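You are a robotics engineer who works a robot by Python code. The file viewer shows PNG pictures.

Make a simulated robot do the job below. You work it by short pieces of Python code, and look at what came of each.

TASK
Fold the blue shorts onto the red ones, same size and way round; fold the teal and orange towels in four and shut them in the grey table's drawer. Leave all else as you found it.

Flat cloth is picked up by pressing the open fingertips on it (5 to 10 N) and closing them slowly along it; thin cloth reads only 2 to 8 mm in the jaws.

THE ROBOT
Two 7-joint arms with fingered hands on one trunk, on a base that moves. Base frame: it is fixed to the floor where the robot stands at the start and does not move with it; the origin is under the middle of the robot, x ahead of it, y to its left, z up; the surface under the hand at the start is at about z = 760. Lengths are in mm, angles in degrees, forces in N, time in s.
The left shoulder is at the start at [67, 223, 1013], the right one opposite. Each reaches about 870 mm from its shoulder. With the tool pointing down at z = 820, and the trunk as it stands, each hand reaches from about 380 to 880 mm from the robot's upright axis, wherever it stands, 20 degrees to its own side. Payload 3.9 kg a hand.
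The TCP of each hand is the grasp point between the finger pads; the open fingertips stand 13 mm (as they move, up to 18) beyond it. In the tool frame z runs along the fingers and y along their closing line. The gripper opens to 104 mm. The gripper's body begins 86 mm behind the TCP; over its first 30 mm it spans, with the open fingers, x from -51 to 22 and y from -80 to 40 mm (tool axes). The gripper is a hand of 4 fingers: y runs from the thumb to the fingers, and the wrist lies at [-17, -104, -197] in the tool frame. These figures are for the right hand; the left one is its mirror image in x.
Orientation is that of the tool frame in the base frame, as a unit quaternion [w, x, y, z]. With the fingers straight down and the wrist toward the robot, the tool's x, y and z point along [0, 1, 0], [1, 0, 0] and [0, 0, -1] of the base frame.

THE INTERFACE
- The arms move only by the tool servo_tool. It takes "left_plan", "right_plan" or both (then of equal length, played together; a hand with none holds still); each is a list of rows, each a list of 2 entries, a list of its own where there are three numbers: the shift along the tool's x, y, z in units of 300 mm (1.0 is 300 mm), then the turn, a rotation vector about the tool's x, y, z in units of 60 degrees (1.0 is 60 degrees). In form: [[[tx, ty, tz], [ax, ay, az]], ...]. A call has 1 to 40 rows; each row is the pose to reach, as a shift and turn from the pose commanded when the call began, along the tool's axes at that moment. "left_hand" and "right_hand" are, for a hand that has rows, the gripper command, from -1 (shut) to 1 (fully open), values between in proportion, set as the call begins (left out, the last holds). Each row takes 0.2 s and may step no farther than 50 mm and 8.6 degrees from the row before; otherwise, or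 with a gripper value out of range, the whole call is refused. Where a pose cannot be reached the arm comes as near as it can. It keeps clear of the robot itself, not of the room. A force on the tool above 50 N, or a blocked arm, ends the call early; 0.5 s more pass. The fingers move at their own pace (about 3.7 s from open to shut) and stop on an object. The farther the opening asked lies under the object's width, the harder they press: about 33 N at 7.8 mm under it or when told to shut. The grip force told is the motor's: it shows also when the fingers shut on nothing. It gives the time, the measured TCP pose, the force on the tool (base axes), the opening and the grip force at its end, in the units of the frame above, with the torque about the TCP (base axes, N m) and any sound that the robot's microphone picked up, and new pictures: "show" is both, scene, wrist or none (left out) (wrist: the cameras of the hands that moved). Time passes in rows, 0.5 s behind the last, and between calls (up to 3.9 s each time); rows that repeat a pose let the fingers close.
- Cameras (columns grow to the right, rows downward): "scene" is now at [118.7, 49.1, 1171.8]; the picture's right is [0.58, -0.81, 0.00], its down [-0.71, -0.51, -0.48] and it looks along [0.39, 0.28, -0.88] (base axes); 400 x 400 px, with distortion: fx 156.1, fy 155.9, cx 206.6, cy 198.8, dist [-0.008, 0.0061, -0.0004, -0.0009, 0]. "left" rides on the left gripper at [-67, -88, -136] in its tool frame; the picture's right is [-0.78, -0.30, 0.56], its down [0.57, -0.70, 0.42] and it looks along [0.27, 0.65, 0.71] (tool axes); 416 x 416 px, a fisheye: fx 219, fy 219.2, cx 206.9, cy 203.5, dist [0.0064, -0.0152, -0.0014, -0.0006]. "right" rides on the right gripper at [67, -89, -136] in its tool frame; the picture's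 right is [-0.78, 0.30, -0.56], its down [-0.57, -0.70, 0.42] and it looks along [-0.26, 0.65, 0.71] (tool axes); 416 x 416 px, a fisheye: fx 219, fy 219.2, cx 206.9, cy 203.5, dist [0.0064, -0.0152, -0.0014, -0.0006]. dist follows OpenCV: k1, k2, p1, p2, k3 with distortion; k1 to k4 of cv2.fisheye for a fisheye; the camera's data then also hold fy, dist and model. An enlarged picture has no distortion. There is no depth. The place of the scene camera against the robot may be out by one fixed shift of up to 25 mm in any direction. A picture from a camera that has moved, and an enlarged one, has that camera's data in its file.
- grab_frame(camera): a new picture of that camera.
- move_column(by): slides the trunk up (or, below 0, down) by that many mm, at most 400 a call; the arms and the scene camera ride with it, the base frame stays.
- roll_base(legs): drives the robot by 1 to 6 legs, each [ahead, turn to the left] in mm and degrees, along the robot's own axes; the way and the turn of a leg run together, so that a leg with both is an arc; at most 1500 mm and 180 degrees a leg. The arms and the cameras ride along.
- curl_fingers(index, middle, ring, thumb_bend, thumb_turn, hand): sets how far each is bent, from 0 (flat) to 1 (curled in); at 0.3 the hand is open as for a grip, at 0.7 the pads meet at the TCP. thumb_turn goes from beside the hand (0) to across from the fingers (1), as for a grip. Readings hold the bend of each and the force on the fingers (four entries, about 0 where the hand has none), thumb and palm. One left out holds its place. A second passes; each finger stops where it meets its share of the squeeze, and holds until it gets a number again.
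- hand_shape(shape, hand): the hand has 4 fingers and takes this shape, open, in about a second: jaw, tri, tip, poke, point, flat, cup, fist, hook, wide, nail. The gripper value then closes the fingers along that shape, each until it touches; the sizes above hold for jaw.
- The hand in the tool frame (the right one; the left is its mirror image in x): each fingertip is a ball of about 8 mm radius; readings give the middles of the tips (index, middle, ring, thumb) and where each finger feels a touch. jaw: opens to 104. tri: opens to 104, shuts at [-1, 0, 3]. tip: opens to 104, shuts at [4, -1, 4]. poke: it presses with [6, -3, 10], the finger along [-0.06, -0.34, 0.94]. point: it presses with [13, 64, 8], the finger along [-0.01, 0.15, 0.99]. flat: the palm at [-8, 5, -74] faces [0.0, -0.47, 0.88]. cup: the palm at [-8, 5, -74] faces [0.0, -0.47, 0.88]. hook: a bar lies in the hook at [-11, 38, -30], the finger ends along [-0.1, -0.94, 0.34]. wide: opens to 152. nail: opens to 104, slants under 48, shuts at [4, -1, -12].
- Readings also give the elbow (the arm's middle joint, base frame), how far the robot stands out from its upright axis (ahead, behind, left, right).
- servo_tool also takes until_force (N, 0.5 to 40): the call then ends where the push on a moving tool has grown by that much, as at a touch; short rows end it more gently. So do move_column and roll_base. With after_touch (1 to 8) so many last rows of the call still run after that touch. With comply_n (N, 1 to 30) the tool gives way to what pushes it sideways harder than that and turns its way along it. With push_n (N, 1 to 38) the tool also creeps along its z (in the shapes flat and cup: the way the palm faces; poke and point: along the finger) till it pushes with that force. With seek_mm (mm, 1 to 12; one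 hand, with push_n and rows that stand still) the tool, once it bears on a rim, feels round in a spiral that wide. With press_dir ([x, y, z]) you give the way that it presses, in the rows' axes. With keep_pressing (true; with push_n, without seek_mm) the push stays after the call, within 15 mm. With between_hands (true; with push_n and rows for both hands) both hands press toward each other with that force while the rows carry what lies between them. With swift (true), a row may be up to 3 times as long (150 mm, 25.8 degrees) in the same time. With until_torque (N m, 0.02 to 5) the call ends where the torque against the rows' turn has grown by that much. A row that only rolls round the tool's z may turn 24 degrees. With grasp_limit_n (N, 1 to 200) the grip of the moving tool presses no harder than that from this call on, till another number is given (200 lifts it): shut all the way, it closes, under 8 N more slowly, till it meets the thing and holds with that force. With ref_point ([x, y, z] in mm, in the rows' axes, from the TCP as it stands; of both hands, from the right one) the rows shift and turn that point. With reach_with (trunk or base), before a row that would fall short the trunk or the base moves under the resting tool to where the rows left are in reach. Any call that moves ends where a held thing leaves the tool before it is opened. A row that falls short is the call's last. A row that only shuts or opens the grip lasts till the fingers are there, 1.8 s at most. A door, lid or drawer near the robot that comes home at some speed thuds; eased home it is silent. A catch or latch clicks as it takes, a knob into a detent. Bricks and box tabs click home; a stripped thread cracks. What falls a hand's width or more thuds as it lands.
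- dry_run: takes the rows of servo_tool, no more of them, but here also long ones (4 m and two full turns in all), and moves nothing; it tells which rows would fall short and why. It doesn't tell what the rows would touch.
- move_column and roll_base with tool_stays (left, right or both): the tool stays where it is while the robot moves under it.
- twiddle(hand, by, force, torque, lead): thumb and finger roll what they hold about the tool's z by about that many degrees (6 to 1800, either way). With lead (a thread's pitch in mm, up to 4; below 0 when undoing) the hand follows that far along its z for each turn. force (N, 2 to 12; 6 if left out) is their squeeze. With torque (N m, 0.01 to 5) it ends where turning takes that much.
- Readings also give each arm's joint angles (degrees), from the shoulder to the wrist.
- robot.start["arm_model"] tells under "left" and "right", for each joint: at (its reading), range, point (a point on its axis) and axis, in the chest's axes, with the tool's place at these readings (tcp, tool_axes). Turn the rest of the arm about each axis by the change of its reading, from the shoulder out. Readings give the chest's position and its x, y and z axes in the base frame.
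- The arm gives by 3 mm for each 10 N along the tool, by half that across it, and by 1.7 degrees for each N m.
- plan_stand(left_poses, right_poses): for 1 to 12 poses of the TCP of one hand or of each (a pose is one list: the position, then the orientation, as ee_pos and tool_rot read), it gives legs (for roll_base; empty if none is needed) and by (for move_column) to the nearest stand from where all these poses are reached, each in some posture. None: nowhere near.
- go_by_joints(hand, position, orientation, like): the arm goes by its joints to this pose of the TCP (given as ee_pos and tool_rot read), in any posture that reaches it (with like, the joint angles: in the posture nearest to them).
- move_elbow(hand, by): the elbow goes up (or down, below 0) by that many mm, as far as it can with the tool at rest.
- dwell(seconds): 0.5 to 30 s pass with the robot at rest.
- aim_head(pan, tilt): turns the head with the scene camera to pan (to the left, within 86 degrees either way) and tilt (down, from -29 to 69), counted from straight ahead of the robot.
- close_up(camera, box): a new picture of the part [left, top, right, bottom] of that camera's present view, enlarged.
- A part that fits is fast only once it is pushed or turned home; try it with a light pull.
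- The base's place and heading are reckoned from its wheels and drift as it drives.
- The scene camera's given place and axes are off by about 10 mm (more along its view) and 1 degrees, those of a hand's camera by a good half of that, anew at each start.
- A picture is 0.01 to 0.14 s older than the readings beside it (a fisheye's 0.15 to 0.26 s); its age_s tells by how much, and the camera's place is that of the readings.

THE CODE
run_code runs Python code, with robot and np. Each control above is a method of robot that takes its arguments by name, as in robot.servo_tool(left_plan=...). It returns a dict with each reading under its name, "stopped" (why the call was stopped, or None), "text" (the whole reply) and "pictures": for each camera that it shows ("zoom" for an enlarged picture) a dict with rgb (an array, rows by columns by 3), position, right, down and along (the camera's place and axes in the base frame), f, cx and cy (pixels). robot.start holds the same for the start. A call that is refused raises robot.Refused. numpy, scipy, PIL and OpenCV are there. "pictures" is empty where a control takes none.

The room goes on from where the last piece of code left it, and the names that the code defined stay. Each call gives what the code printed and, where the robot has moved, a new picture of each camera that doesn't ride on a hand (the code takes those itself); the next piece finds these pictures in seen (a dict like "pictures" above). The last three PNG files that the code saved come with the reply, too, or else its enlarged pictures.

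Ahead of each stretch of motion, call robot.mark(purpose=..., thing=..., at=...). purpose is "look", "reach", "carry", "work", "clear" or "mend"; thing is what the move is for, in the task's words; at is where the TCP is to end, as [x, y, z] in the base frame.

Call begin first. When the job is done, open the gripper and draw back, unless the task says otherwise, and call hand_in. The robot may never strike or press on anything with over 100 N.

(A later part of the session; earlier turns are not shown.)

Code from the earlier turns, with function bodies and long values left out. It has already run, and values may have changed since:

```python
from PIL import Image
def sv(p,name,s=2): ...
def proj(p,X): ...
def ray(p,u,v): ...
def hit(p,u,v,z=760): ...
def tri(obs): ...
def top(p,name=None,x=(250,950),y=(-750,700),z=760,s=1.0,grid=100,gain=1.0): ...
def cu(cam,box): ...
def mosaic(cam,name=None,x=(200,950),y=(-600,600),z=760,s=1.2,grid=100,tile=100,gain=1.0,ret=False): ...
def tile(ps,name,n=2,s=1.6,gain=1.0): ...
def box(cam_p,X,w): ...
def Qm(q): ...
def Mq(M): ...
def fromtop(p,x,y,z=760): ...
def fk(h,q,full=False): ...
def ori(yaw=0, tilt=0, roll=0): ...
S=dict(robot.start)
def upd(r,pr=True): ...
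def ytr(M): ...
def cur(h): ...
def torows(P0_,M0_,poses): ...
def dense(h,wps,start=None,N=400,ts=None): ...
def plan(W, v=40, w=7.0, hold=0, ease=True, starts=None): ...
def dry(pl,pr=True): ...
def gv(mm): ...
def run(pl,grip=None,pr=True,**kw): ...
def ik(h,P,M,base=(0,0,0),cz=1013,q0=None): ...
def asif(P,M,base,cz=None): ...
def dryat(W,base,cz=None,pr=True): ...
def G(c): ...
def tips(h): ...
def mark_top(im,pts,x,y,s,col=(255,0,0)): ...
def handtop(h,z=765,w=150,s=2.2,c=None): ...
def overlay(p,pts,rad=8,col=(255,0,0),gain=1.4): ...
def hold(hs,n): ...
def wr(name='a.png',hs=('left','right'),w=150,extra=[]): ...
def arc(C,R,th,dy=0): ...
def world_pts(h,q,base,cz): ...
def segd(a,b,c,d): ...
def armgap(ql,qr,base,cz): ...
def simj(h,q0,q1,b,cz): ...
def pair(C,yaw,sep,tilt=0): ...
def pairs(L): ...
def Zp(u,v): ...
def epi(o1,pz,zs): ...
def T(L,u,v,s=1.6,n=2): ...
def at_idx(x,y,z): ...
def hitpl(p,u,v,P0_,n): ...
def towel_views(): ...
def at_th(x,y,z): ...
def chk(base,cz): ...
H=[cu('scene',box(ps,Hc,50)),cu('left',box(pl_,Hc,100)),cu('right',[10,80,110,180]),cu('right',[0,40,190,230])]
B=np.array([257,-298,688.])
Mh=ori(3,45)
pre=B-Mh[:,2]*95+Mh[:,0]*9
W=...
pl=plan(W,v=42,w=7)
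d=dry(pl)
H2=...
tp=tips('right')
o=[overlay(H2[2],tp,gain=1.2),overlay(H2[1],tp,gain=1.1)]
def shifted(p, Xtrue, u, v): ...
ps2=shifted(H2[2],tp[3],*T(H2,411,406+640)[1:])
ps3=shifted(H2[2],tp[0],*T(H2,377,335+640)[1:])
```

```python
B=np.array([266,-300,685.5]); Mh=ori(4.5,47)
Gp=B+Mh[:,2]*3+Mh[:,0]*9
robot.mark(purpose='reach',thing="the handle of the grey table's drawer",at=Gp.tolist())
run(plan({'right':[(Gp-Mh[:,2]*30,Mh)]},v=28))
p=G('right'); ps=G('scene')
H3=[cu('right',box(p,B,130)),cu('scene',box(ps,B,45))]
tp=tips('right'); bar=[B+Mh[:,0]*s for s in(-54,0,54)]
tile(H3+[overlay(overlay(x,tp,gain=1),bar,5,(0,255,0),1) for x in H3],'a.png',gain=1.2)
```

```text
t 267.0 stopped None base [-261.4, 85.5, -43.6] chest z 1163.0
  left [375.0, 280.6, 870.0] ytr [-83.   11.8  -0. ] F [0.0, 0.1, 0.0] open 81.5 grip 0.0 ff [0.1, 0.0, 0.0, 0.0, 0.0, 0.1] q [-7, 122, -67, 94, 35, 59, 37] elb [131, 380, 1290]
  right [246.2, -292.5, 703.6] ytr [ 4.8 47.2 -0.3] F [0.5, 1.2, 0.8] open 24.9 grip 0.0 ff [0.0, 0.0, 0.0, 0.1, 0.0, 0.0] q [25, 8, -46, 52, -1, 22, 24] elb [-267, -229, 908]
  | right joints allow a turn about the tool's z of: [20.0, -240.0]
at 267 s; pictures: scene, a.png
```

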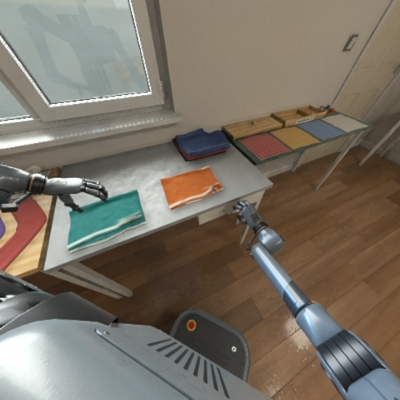

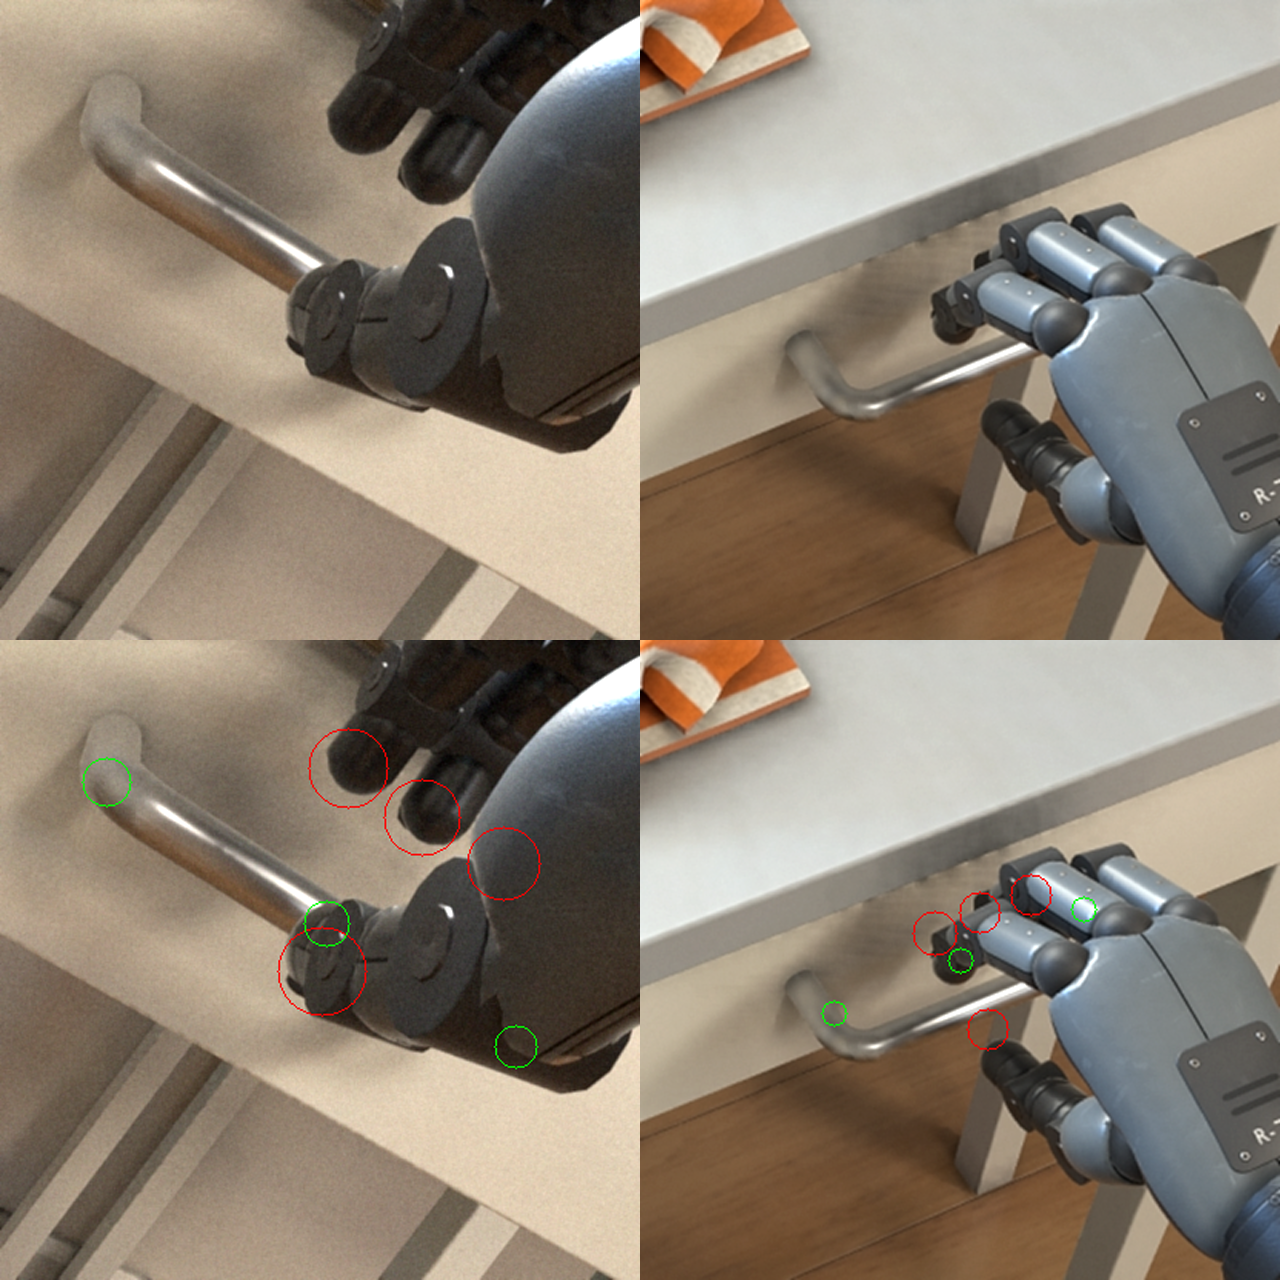

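```python
r=run(plan({'right':[(Gp,Mh)]},v=6,ease=False),until_force=5)
if not r['stopped']:
    run(hold(['right'],6),grip={'right':-1},grasp_limit_n=200)
p=G('right'); ps=G('scene')
H3=[cu('right',box(p,B,130)),cu('scene',box(ps,B,45))]
tile(H3,'a.png',gain=1.2); print(S['right_fingertips'])
```

```text
t 268.7 stopped None base [-261.4, 85.5, -43.6] chest z 1163.0
  left [374.6, 280.3, 870.4] ytr [-83.   11.8  -0. ] F [0.1, 0.0, 0.0] open 81.5 grip 0.0 ff [0.0, 0.0, 0.1, 0.0, 0.0, 0.0] q [-7, 122, -67, 94, 35, 59, 37] elb [131, 380, 1290]
  right [265.8, -291.4, 684.1] ytr [ 4.6 47.3 -0.3] F [-3.0, 0.1, 0.7] open 24.6 grip 0.1 ff [0.0, 3.3, 0.1, 0.0, 0.1, 0.0] q [31, 2, -47, 36, 3, 29, 21] elb [-224, -217, 923]
  | right joints allow a turn about the tool's z of: [20.0, -20.0]
t 271.2 stopped None base [-261.3, 85.5, -43.5] chest z 1163.2
  left [377.0, 280.2, 868.6] ytr [-82.9  11.7  -0.3] F [0.0, 0.0, 0.0] open 81.5 grip 0.0 ff [0.1, 0.0, 0.1, 0.1, 0.0, 0.0] q [-7, 122, -67, 94, 35, 59, 37] elb [131, 380, 1290]
  right [269.0, -289.7, 678.2] ytr [ 4.6 46.5  0.1] F [11.0, 2.0, -4.7] open 1.7 grip 33.3 ff [15.1, 8.3, 4.4, 0.0, 25.8, 0.0] q [32, 1, -47, 34, 3, 29, 22] elb [-219, -216, 925]
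  | right joints allow a turn about the tool's z of: [20.0, -20.0]
[[7.3, 3.6, 2.0], [-11.6, 1.9, 3.7], [-30.0, 8.5, -0.3], [-0.9, -10.1, 0.7]]
at 271 s; pictures: scene, a.png
```

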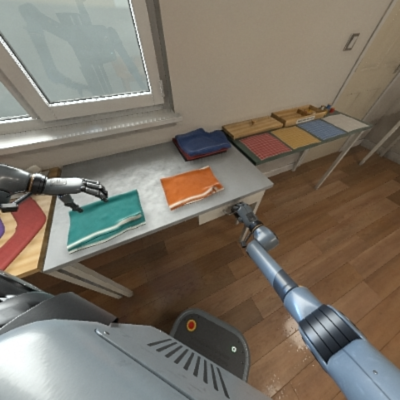

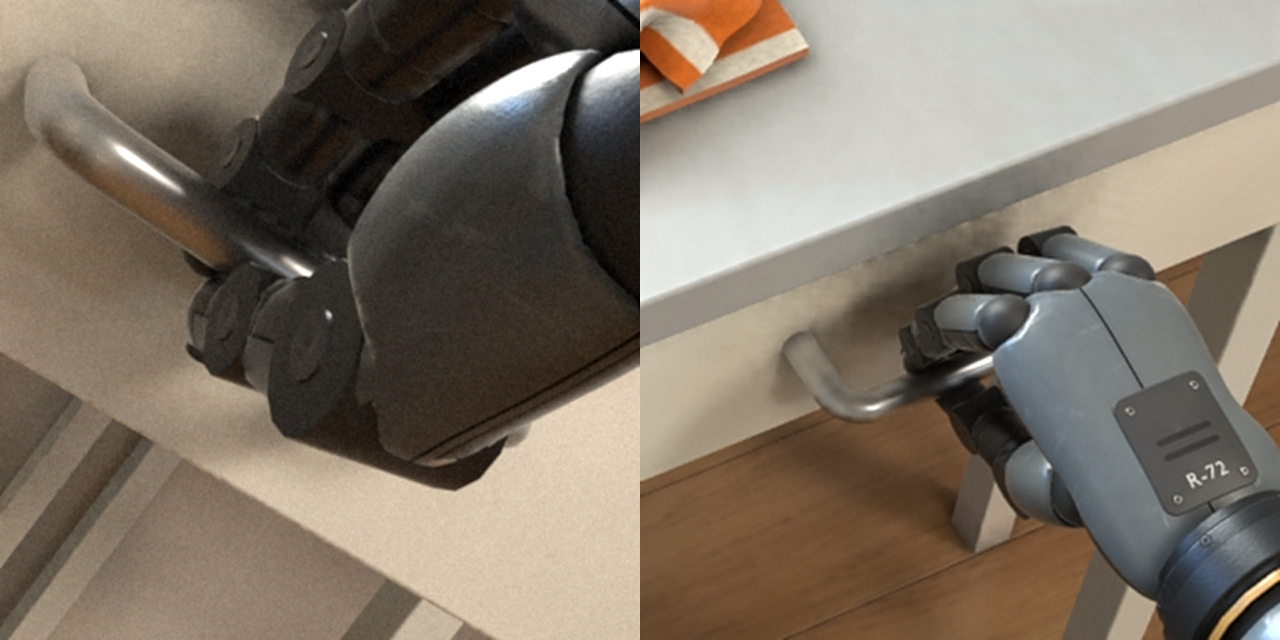

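```python
P0,M0h=cur('right'); Pgr=P0.copy(); dv=-np.array([np.cos(np.radians(4.5)),np.sin(np.radians(4.5)),0])
robot.mark(purpose='work',thing="open the grey table's drawer",at=(P0+dv*270).tolist())
r=run({'right':[(P0+dv*s,M0h) for s in (4,9,14,19,24)]},until_force=28,comply_n=8)
if not r['stopped'] and abs(r['right_contact_force'][0])<25:
    P1,M1=cur('right')
    r=run(plan({'right':[(P1+dv*150,M1)]},v=18),comply_n=8)
ps=G('scene'); z=cu('scene',box(ps,[200,-290,690],130)); tile([z,G('right')],'a.png',gain=1.2)
```

```text
t 272.7 stopped None base [-261.3, 85.5, -43.6] chest z 1163.2
  left [377.2, 280.1, 868.2] ytr [-82.9  11.7  -0.3] F [-0.1, 0.1, 0.1] open 81.5 grip 0.0 ff [0.0, 0.0, 0.1, 0.1, 0.0, 0.0] q [-7, 122, -67, 94, 35, 59, 37] elb [131, 380, 1290]
  right [247.3, -291.8, 678.0] ytr [ 4.7 46.4  0. ] F [14.2, 1.9, -4.9] open 1.5 grip 33.1 ff [15.6, 9.3, 4.3, 0.0, 26.5, 0.1] q [27, 5, -47, 43, 1, 26, 22] elb [-250, -223, 912]
  | right joints allow a turn about the tool's z of: [20.0, -50.0]
t 275.1 stopped None base [-261.3, 85.4, -43.6] chest z 1163.2
  left [376.8, 279.9, 869.1] ytr [-83.   11.7  -0.1] F [-0.4, 0.0, 0.3] open 81.5 grip 0.0 ff [0.1, 0.0, 0.1, 0.0, 0.0, 0.0] q [-7, 122, -67, 94, 35, 59, 37] elb [131, 380, 1290]
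  right [98.2, -304.1, 677.4] ytr [ 4.8 46.4 -0. ] F [13.9, -0.2, -2.8] open 1.5 grip 32.5 ff [16.7, 9.0, 4.3, 0.1, 25.5, 0.0] q [5, 26, -45, 75, -6, 25, 26] elb [-406, -233, 897]
  | right joints allow a turn about the tool's z of: [50.0, -280.0]
at 275 s; pictures: scene, a.png
```

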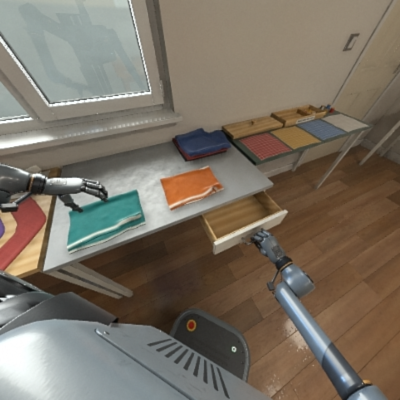

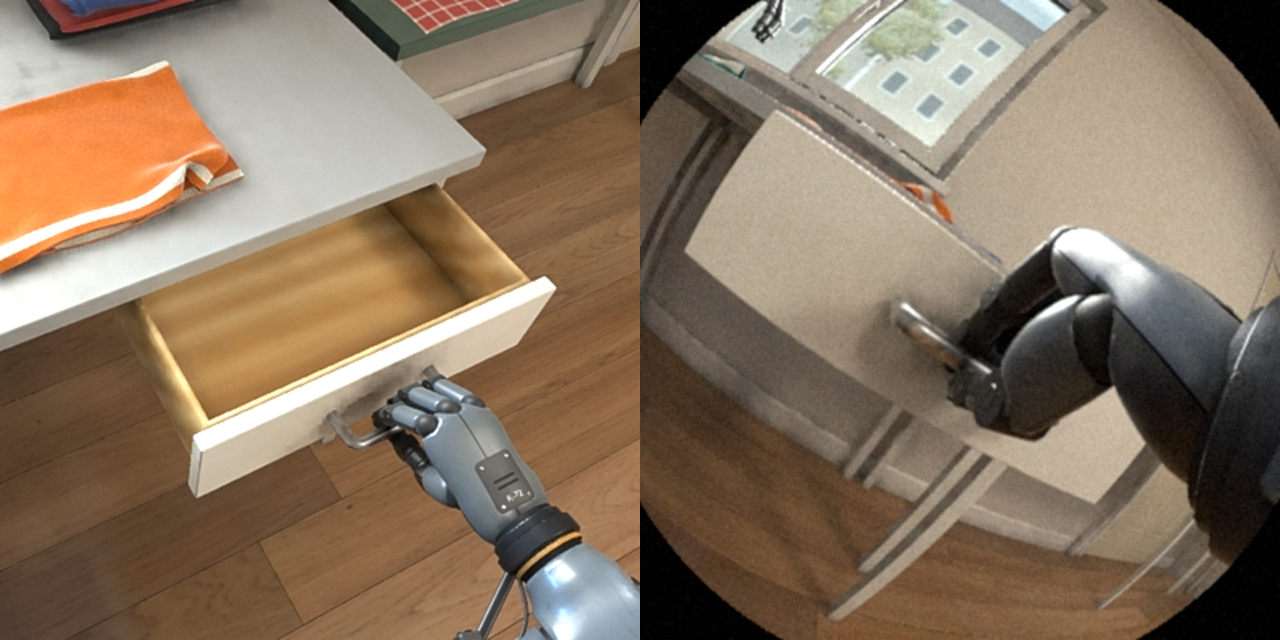

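```python
P1,M1=cur('right')
pl={'right':[(P1+dv*s,M1) for s in np.linspace(10,150,15)]}
d=dry(pl)
if 'every row' in d['text']:
    r=run(pl,until_force=11,comply_n=8)
print('travel',np.linalg.norm(cur('right')[0]-Pgr))
ps=G('scene'); D=[cu('scene',box(ps,[140,-290,690],130)),G('right')]; tile(D,'a.png',gain=1.2)
```

```text
every row is in reach
right fingertips at the last pose, as now bent (base frame): [[-52.0, -308.0, 683.0], [-51.0, -326.0, 680.0], [-48.0, -345.0, 688.0], [-62.0, -317.0, 676.0]]
t 280.8 stopped stopped in row 14 (right hand): the force on the tool changed by as much as was asked; the commanded pose now lies on the row's line, as far along as the tool got base [-261.4, 85.5, -43.5] chest z 1163.3
  left [375.9, 280.2, 869.9] ytr [-83.   11.7  -0.1] F [-0.1, 0.3, 0.1] open 81.5 grip 0.1 ff [0.0, 0.1, 0.0, 0.1, 0.1, 0.0] q [-7, 122, -67, 94, 35, 59, 37] elb [131, 380, 1290]
  right [-19.6, -313.7, 673.6] ytr [ 5.  46.3  0.1] F [10.0, 0.7, -1.5] open 0.1 grip 33.0 ff [17.7, 0.1, 3.3, 0.0, 26.2, 0.0] q [-9, 38, -41, 85, -6, 32, 27] elb [-496, -226, 924]
  | right joints allow a turn about the tool's z of: [70.0, -230.0] | stopped in row 14 (right hand): the force on the tool changed by as much as was asked; the commanded pose now lies on the row's line, as far along as the tool got
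travel 289.6327329567568
at 281 s; pictures: scene, a.png
```

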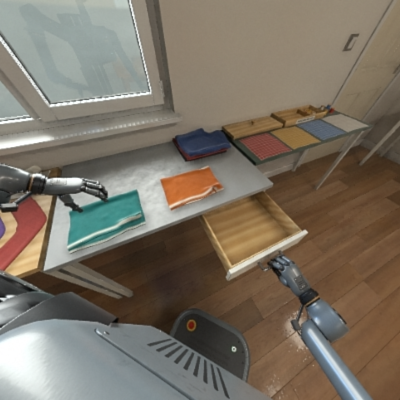

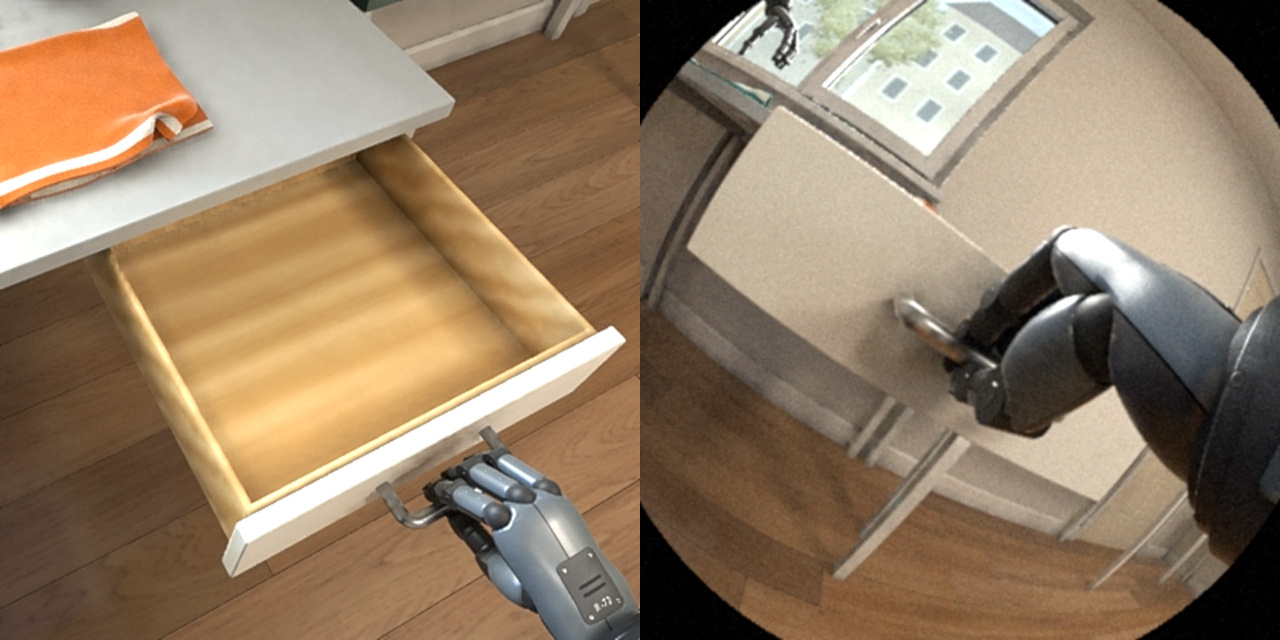

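```python
OFF=np.array([12,2,5.])
def sc(p):
    q=dict(p); q['position']=np.array(p['position'],float)+OFF; return q
Ds=[sc(D[0]),D[1]]
print('front top-left',tri([T(Ds,245,541),T(Ds,780,107)]),'bottom-left',tri([T(Ds,231,577),T(Ds,687,247)]))
for z in (725,732):
    print(z,[np.round(hit(*T(Ds,*a),z)).tolist() for a in [(252,503),(590,332),(405,139),(113,252)]])
for z in (645,652,660):
    print(z,[np.round(hit(*T(Ds,*a),z)).tolist() for a in [(357,157),(528,352),(120,252)]])
print('table edge',[np.round(hit(*T(Ds,*a),762)).tolist() for a in [(0,273),(200,199),(453,101)]])
im,_=handtop('left',766,200,2.2); Image.fromarray(im).save('b.png')
ps=G('scene'); im=top(sc(cu('scene',box(ps,[375,285,765],110))),'c.png',(175,575),(80,480),766,2.2,50,1.1)
```

```text
front top-left (array([  -2.7, -127. ,  734.2]), [4.872315786177048, 4.872315786177042]) bottom-left (array([  -3.6, -126.8,  629.9]), [5.666340065595128, 5.666340065595098])
725 [[19.0, -143.0, 725.0], [39.0, -495.0, 725.0], [299.0, -477.0, 725.0], [278.0, -125.0, 725.0]]
732 [[17.0, -141.0, 732.0], [37.0, -489.0, 732.0], [295.0, -471.0, 732.0], [273.0, -124.0, 732.0]]
645 [[349.0, -469.0, 645.0], [64.0, -487.0, 645.0], [326.0, -151.0, 645.0]]
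652 [[345.0, -464.0, 652.0], [62.0, -482.0, 652.0], [321.0, -149.0, 652.0]]
660 [[339.0, -458.0, 660.0], [60.0, -476.0, 660.0], [316.0, -147.0, 660.0]]
table edge [[270.0, -14.0, 762.0], [281.0, -217.0, 762.0], [302.0, -528.0, 762.0]]
at 281 s; pictures: b.png, c.png
```

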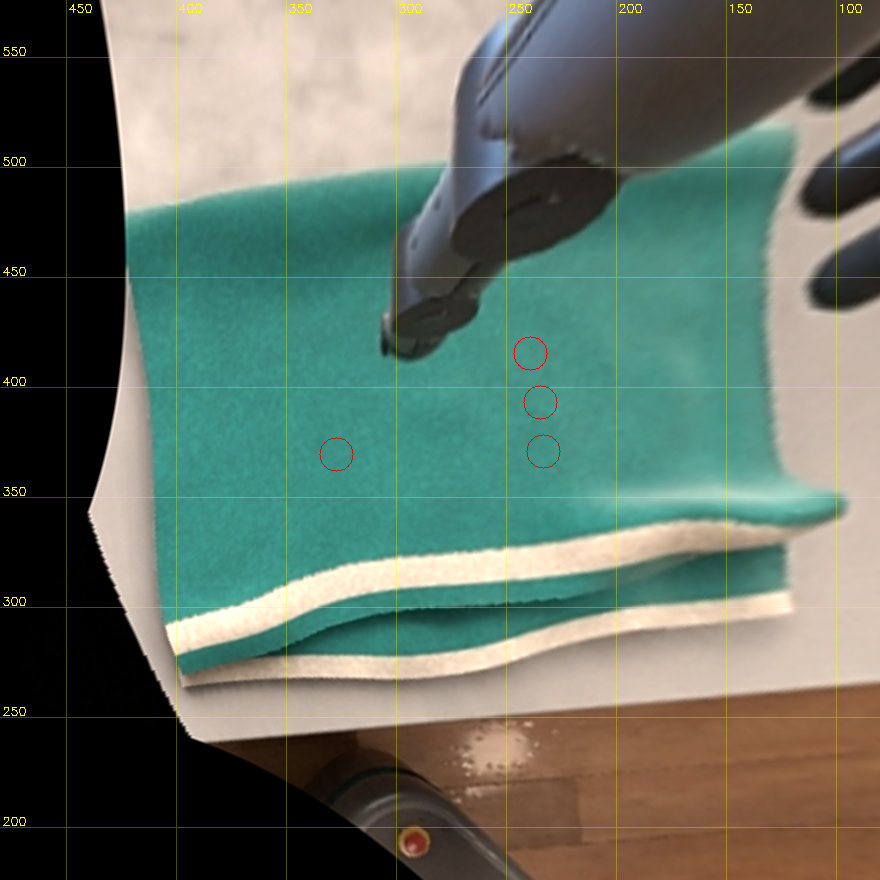

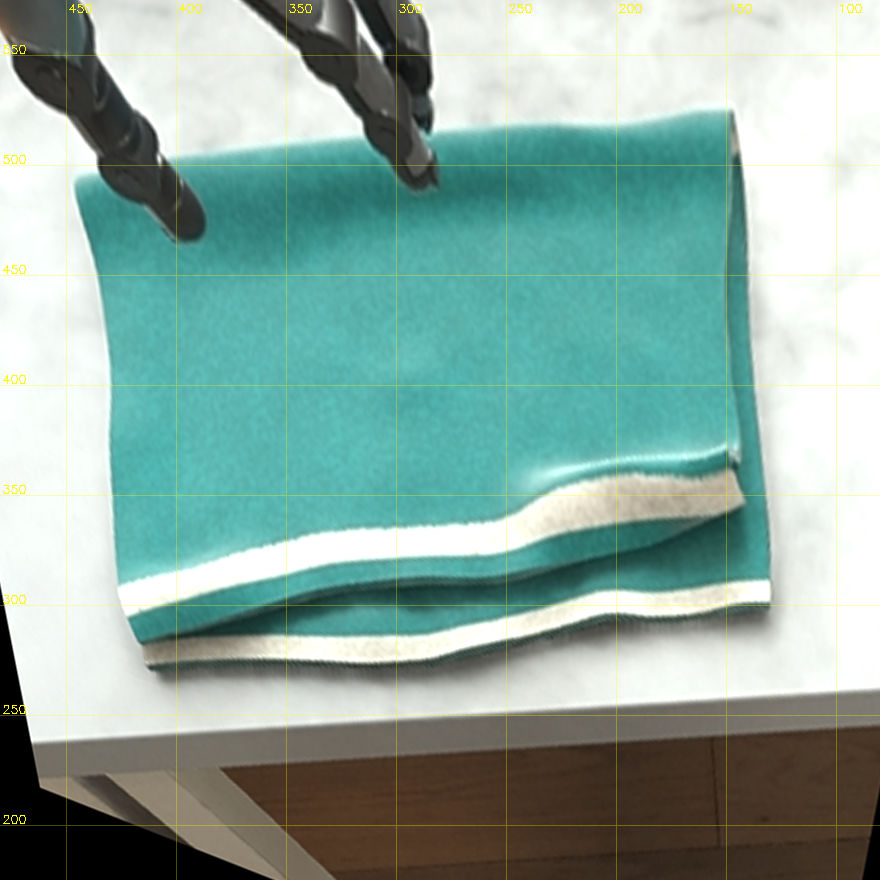

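```python
ps=G('scene'); p=G('left')
E=[cu('scene',box(ps,[330,150,770],40)),cu('left',box(p,[330,150,770],90)),cu('scene',box(ps,[390,-215,770],40)),cu('left',box(p,[400,-200,770],60))]
tile(E,'a.png',gain=1.1)
E2=[overlay(cu('scene',box(ps,cur('left')[0],60)),tips('left'),gain=1.1),overlay(cu('left',box(p,cur('left')[0],190)),tips('left'),gain=1.3)]
tile(E2,'b.png')
```

```text
at 281 s; pictures: a.png, b.png
```

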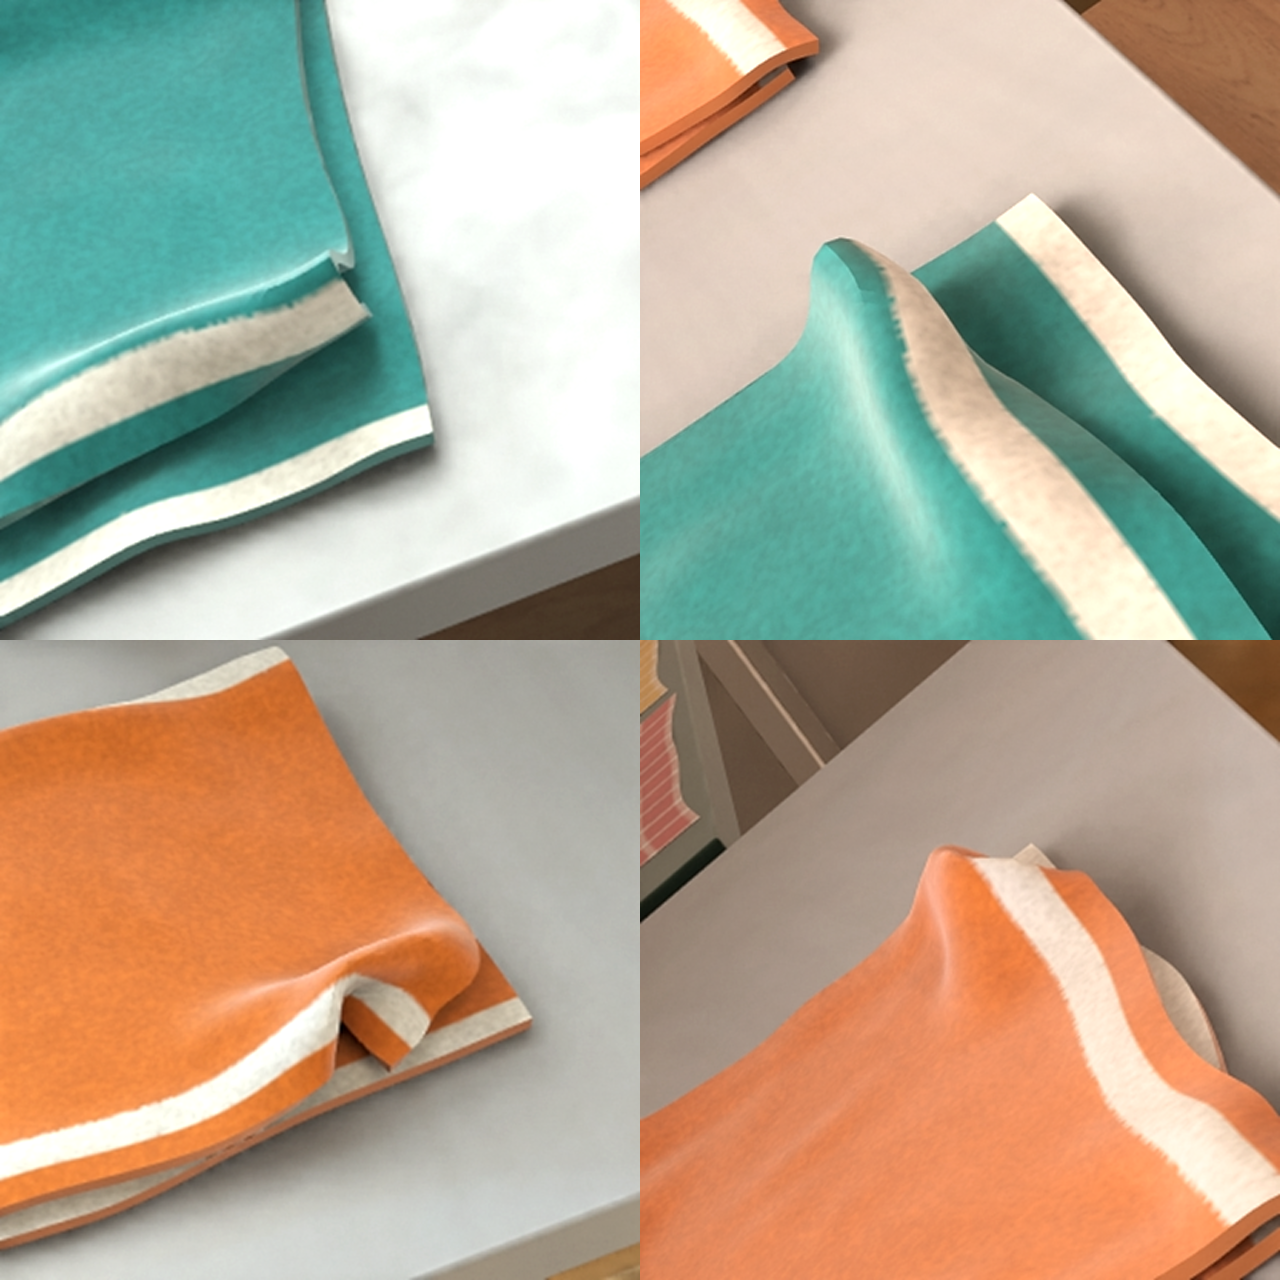

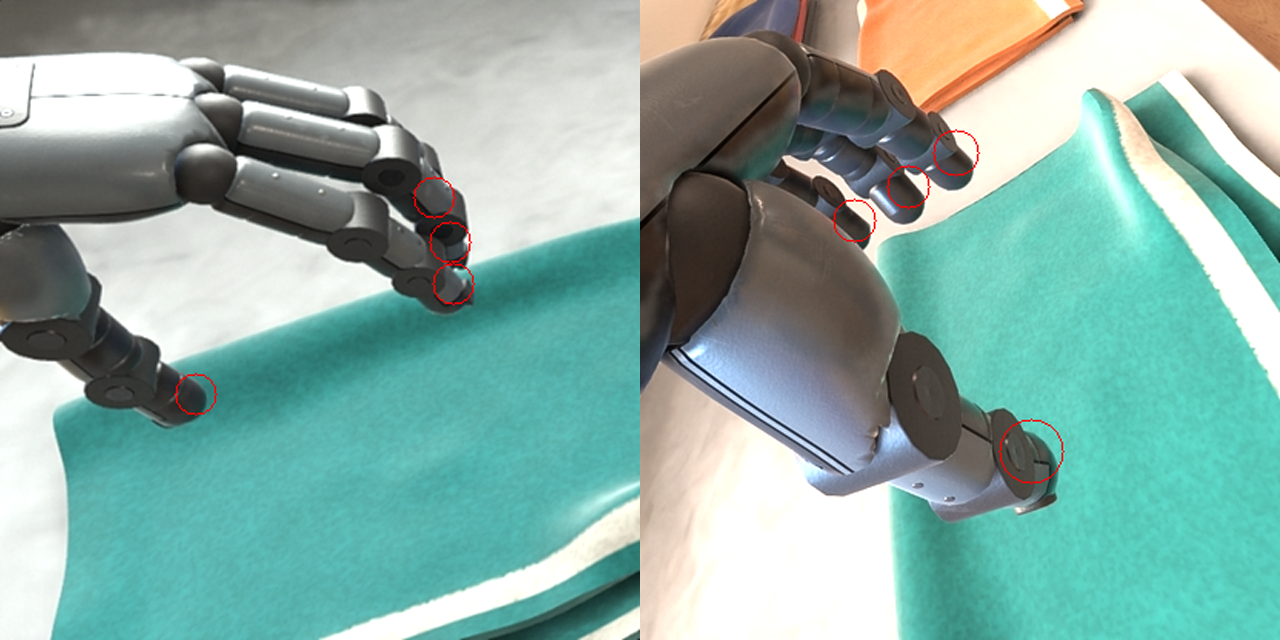

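```python
print(tips('left'))
Mt=ori(-83,2); Ct=np.array([383,272,800.])
Pr,Mr=cur('right')
pl=plan({'left':[(Ct,Mt)],'right':[(Pr-dv*2,Mr)]},v=22,w=5); d=dry(pl)
if 'every row' in d['text']:
    robot.mark(purpose='reach',thing='the teal towel',at=[383,272,778])
    run(pl)
    ps=G('scene'); p=G('left'); P=cur('left')[0]
    E2=[overlay(cu('scene',box(ps,P,90)),tips('left'),gain=1.1),overlay(cu('left',box(p,P,300)),tips('left'),gain=1.3)]
    tile(E2,'b.png',s=2)
    im,_=handtop('left',766,190,2.2); Image.fromarray(im).save('a.png'); print(tips('left'))
```

```text
[[370.6 232.8 876. ]
 [392.8 234.4 875.9]
 [415.3 238.7 879.4]
 [369.6 327.1 856.6]]
every row is in reach
left fingertips at the last pose, as now bent (base frame): [[377.0, 225.0, 798.0], [399.0, 226.0, 798.0], [421.0, 230.0, 802.0], [376.0, 321.0, 796.0]]
right fingertips at the last pose, as now bent (base frame): [[-17.0, -306.0, 679.0], [-18.0, -324.0, 677.0], [-14.0, -343.0, 683.0], [-26.0, -315.0, 675.0]]
t 282.9 stopped None base [-261.2, 85.3, -43.5] chest z 1163.2
  left [381.4, 272.6, 800.1] ytr [-83.    2.1   0.1] F [-0.1, 0.2, 0.2] open 81.5 grip 0.1 ff [0.1, 0.1, 0.0, 0.1, 0.0, 0.1] q [-7, 112, -61, 89, 20, 45, 46] elb [141, 395, 1245]
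  right [-19.0, -313.5, 674.4] ytr [ 4.7 46.4  0.3] F [7.3, -0.9, 0.0] open 0.0 grip 32.7 ff [19.9, 0.4, 3.2, 0.0, 29.8, 0.0] q [-9, 38, -40, 86, -6, 32, 27] elb [-496, -226, 924]
  | left joints allow a turn about the tool's z of: [340.0, -40.0] | right joints allow a turn about the tool's z of: [70.0, -230.0]
[[376.1 224.8 798.3]
 [398.4 226.4 798.1]
 [420.9 230.1 801.9]
 [375.  321.  794.9]]
at 283 s; pictures: scene, b.png, a.png
```

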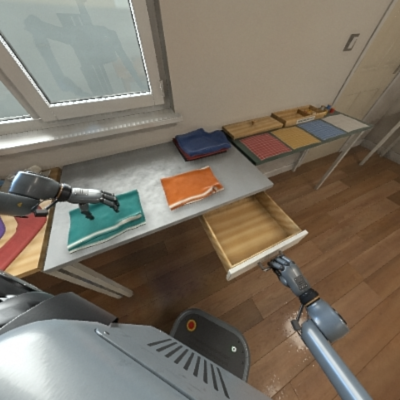

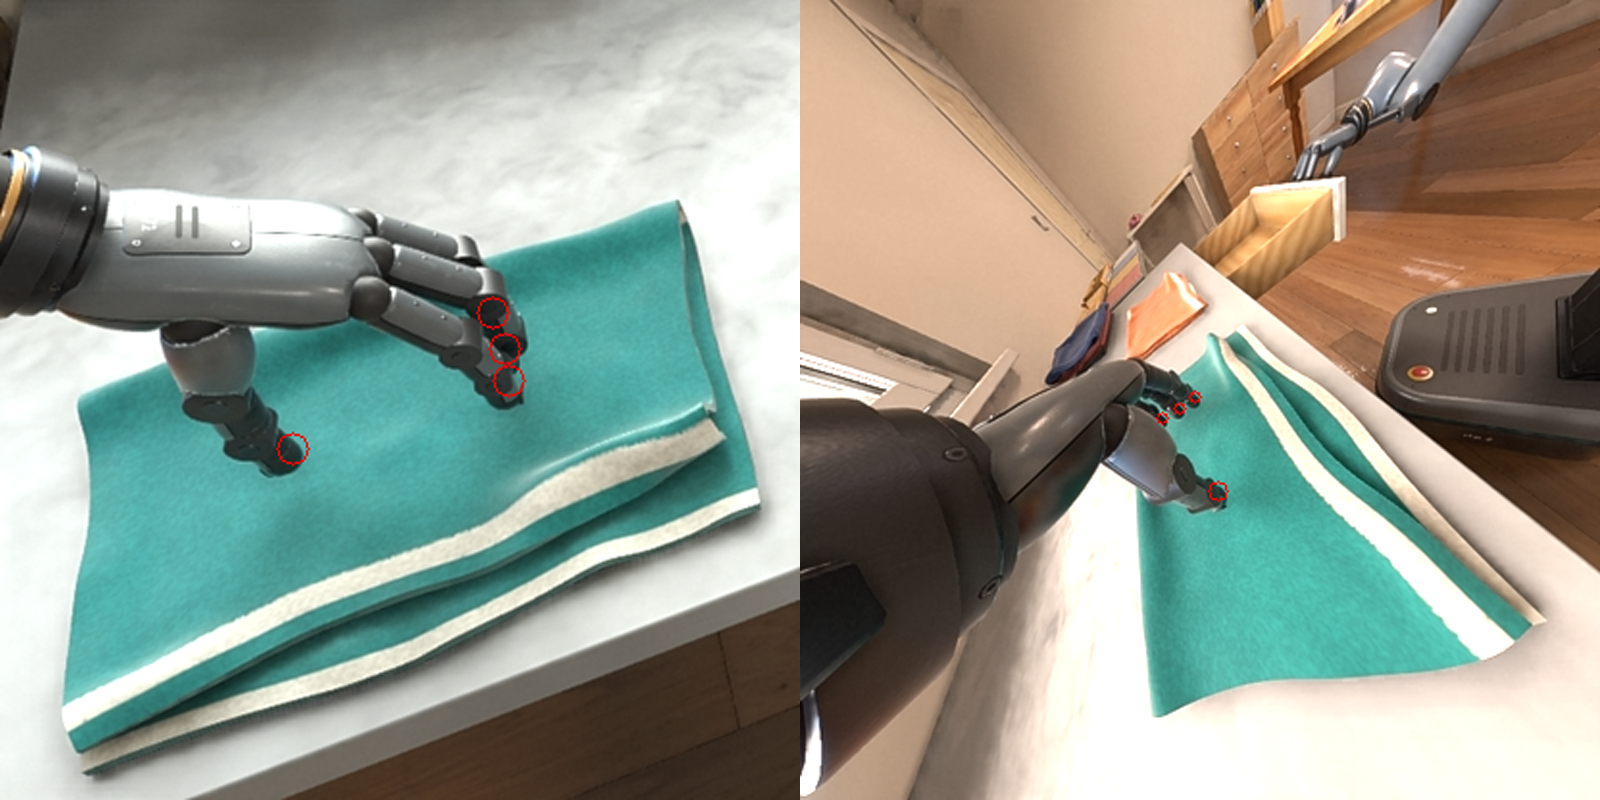

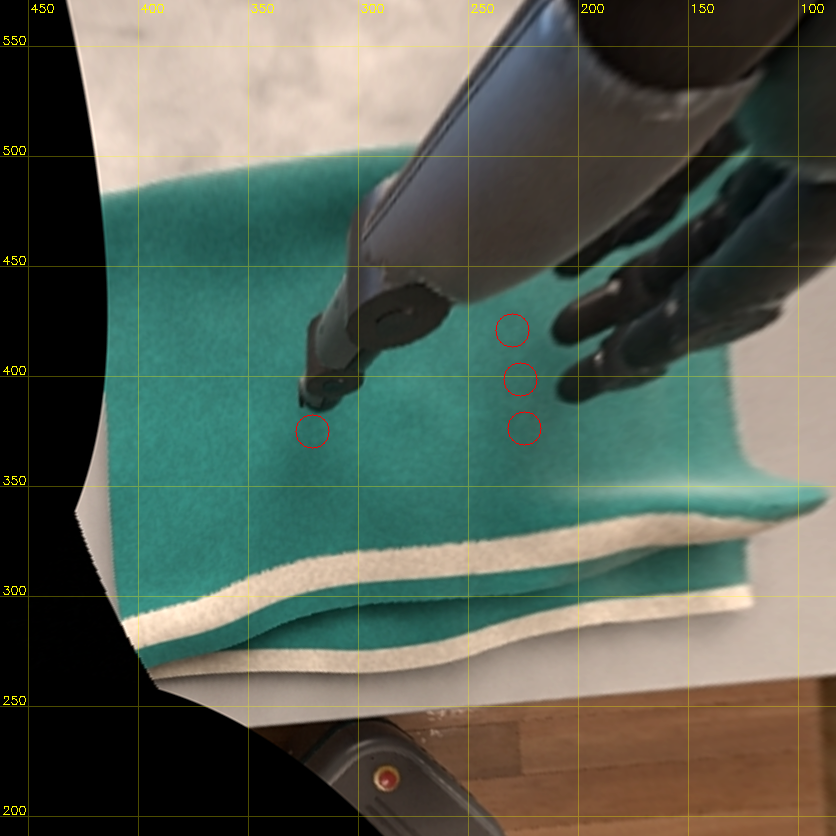

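```python
run(plan({'left':[((384,272,785),Mt)]},v=8,ease=False),pr=False)
run(hold(['left'],5),push_n=8)
robot.mark(purpose='work',thing='fold the teal towel in four',at=[384,272,778])
r=run(hold(['left'],18),grip={'left':-1},push_n=8,grasp_limit_n=20)
ps=G('scene'); p=G('left'); P=cur('left')[0]
E2=[cu('scene',box(ps,P,90)),cu('left',box(p,P,300))]
tile(E2,'b.png',s=2); print(S['left_fingertips'])
```

```text
t 285.3 stopped None base [-261.2, 85.3, -43.5] chest z 1163.1
  left [383.7, 272.1, 783.3] ytr [-82.8   1.8   0.1] F [-0.2, 1.5, 7.7] open 79.7 grip 0.0 ff [0.0, 0.0, 0.1, 0.1, 0.1, 0.0] q [-6, 108, -60, 86, 17, 44, 48] elb [143, 400, 1227]
  right [-19.2, -313.6, 674.3] ytr [ 4.7 46.4  0.3] F [7.3, -1.1, -0.3] open 0.0 grip 32.8 ff [21.6, 0.5, 2.8, 0.0, 31.9, 0.1] q [-9, 38, -40, 86, -6, 32, 27] elb [-495, -226, 924]
  | left joints allow a turn about the tool's z of: [330.0, -30.0]
t 292.7 stopped None base [-261.2, 85.3, -43.5] chest z 1163.1
  left [383.8, 272.7, 783.5] ytr [-82.9   1.8   0.1] F [0.0, 2.0, 7.3] open 0.1 grip 20.2 ff [0.0, 0.0, 0.1, 0.0, 0.1, 0.0] q [-6, 108, -60, 86, 17, 45, 48] elb [143, 400, 1227]
  right [-19.4, -313.7, 674.2] ytr [ 4.8 46.4  0.2] F [7.3, -1.0, -0.8] open 0.0 grip 32.8 ff [22.3, 0.8, 2.5, 0.1, 32.8, 0.0] q [-9, 38, -40, 86, -6, 32, 27] elb [-495, -225, 924]
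  | left joints allow a turn about the tool's z of: [330.0, -30.0]
[[-7.0, 0.0, 4.2], [10.8, -0.7, 3.3], [30.2, 0.6, -1.1], [0.3, -24.0, 3.2]]
at 293 s; pictures: scene, b.png
```

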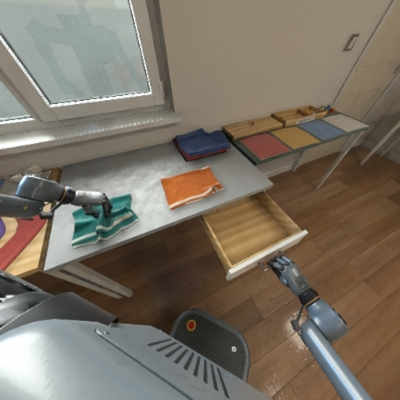

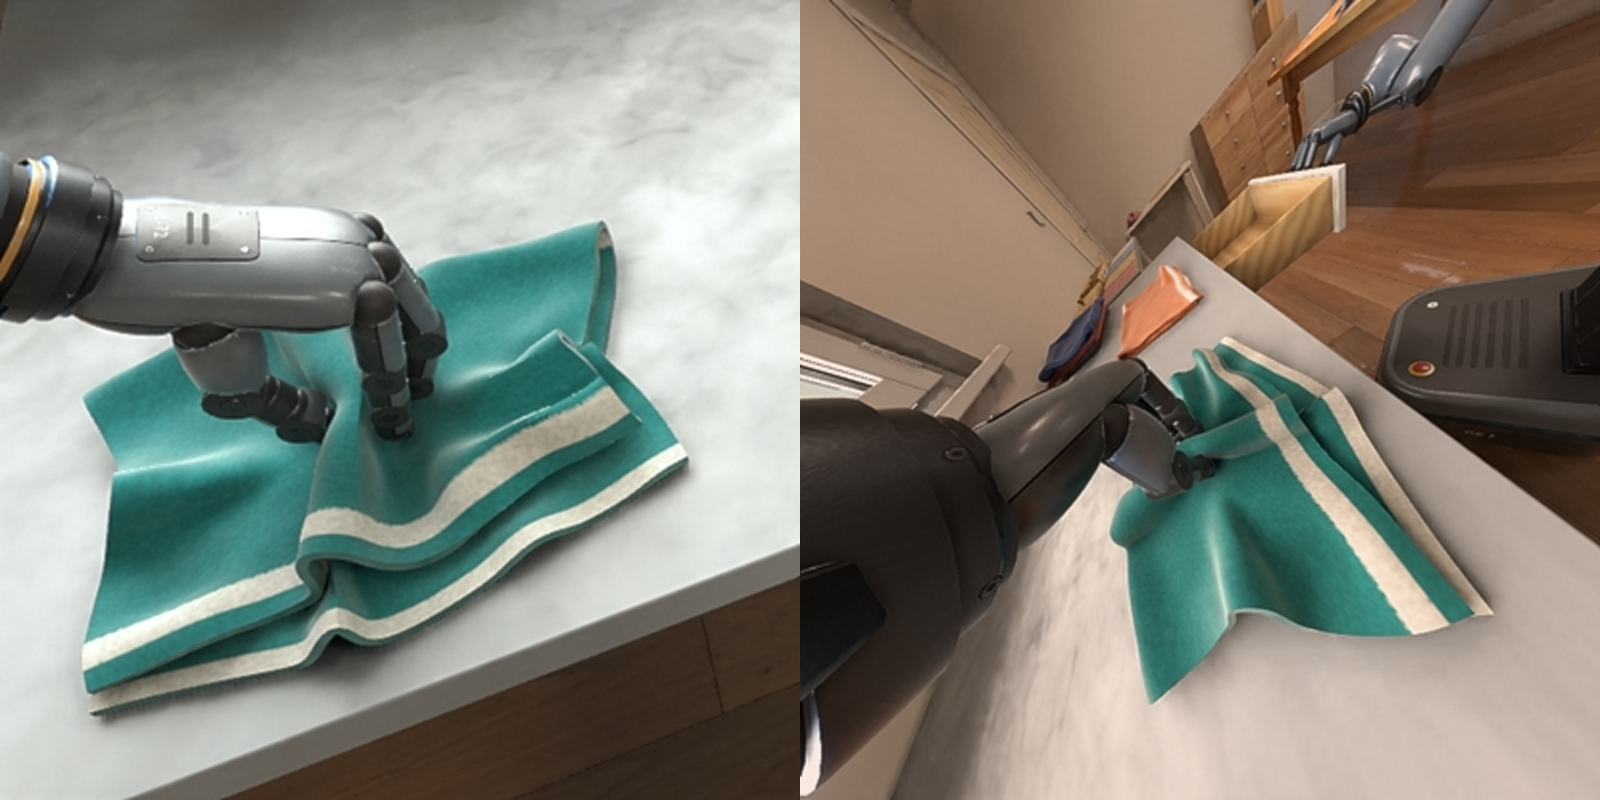

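```python
P,M=cur('left')
robot.mark(purpose='carry',thing='the teal towel',at=[384,272,930])
run(plan({'left':[(P+[0,0,70],M)]},v=10))
ps=G('scene'); p=G('left'); P=cur('left')[0]
E2=[cu('scene',box(ps,P-[0,0,50],90)),cu('left',box(p,P-[0,0,30],300))]
tile(E2,'b.png',s=2)
```

```text
t 294.8 stopped None base [-261.2, 85.3, -43.5] chest z 1163.0
  left [383.7, 271.8, 848.9] ytr [-83.    2.1  -0. ] F [-0.1, 0.1, -0.3] open 0.0 grip 20.1 ff [0.0, 0.1, 0.0, 0.1, 0.0, 0.0] q [-7, 120, -62, 93, 23, 49, 47] elb [134, 381, 1284]
  right [-19.3, -313.7, 674.2] ytr [ 4.8 46.4  0.2] F [6.1, -1.1, -0.4] open 0.0 grip 32.5 ff [22.0, 0.8, 2.3, 0.0, 32.9, 0.1] q [-9, 38, -40, 86, -6, 32, 27] elb [-496, -225, 924]
  | left joints allow a turn about the tool's z of: [360.0, -40.0]
at 295 s; pictures: scene, b.png
```

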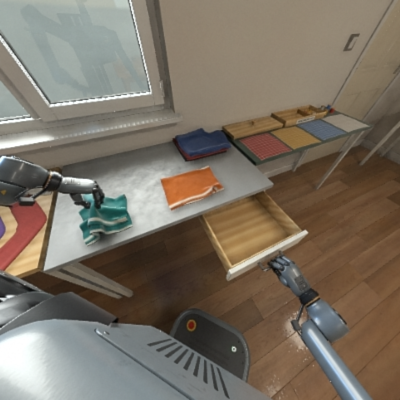

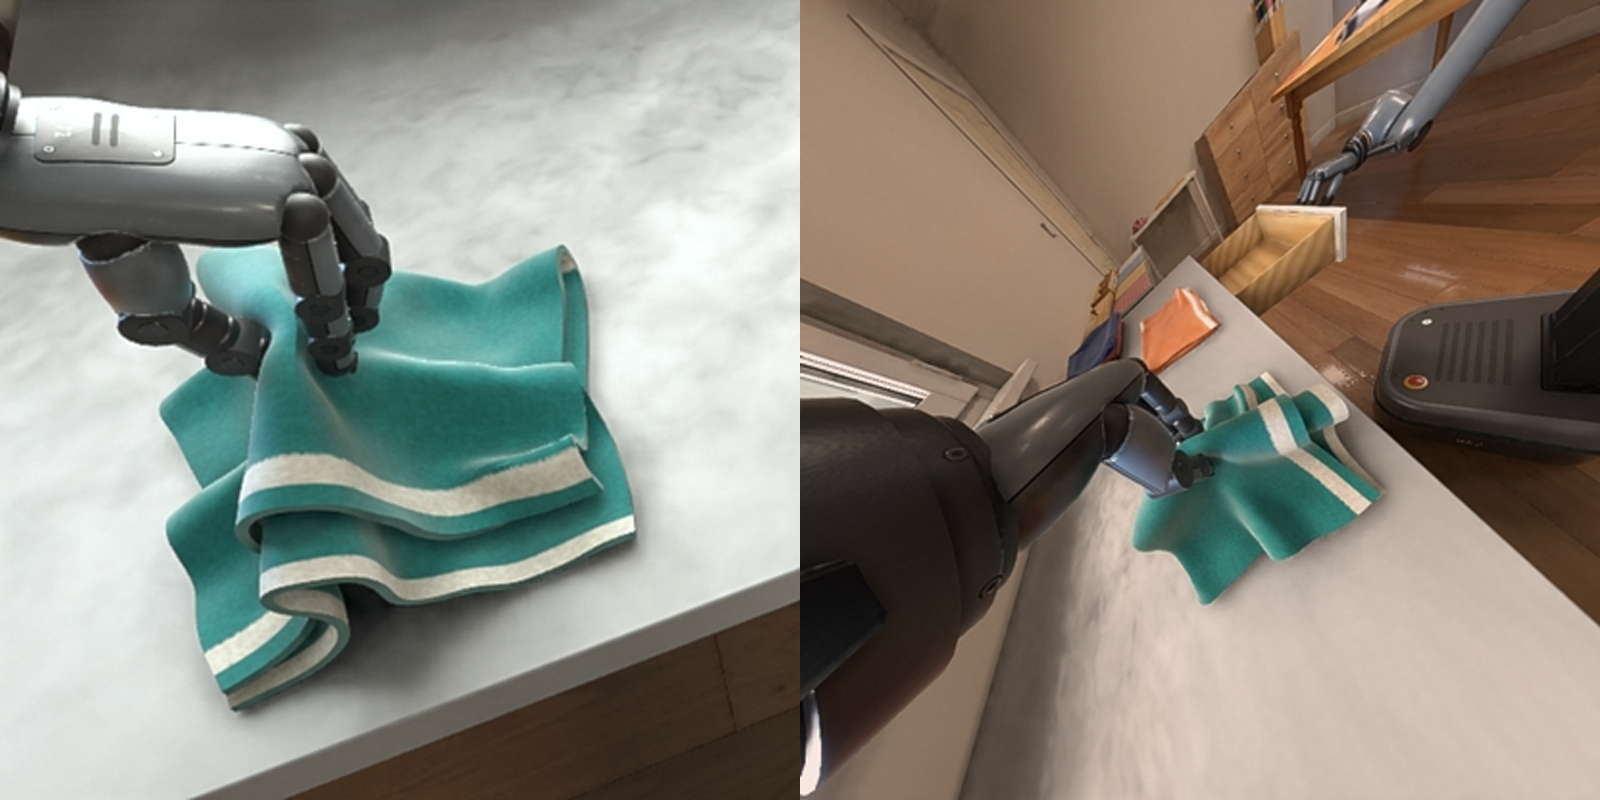

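```python
robot.mark(purpose='mend',thing='the teal towel',at=[384,272,783])
run(plan({'left':[((384,272,786),Mt)]},v=12),pr=False)
run(hold(['left'],3),push_n=6,pr=False)
r=run(hold(['left'],16),grip={'left':gv(84)},push_n=6)
ps=G('scene'); p=G('left'); P=cur('left')[0]
E2=[cu('scene',box(ps,P,90)),cu('left',box(p,P,300))]
tile(E2,'b.png',s=2)
P_,M_,pts,axs=fk('left',[0,0,0,2,0,0,0],True); print(pts,np.linalg.norm(pts[5]-pts[1]))
```

```text
t 302.0 stopped None base [-261.1, 85.3, -43.5] chest z 1163.2
  left [384.4, 272.7, 785.5] ytr [-83.    1.5   0. ] F [0.4, 1.2, 5.8] open 83.3 grip 0.0 ff [0.0, 0.0, 0.1, 0.1, 0.0, 0.0] q [-7, 108, -60, 86, 17, 44, 48] elb [143, 399, 1229]
  right [-19.2, -313.6, 674.3] ytr [ 4.5 46.4  0.4] F [7.3, -0.7, -0.5] open 0.0 grip 32.9 ff [26.0, 0.6, 2.3, 0.0, 36.2, 0.0] q [-9, 38, -40, 86, -6, 32, 27] elb [-496, -225, 924]
  | left joints allow a turn about the tool's z of: [330.0, -30.0]
[[  69.8  153.4    0.1]
 [  69.8  223.     0.1]
 [  69.8  223.   -86.6]
 [  99.6  223.  -289. ]
 [  73.6  223.  -399.1]
 [  81.8  284.5 -630.7]
 [  83.7  284.6 -685.7]] 633.9489448299137
at 302 s; pictures: scene, b.png
```

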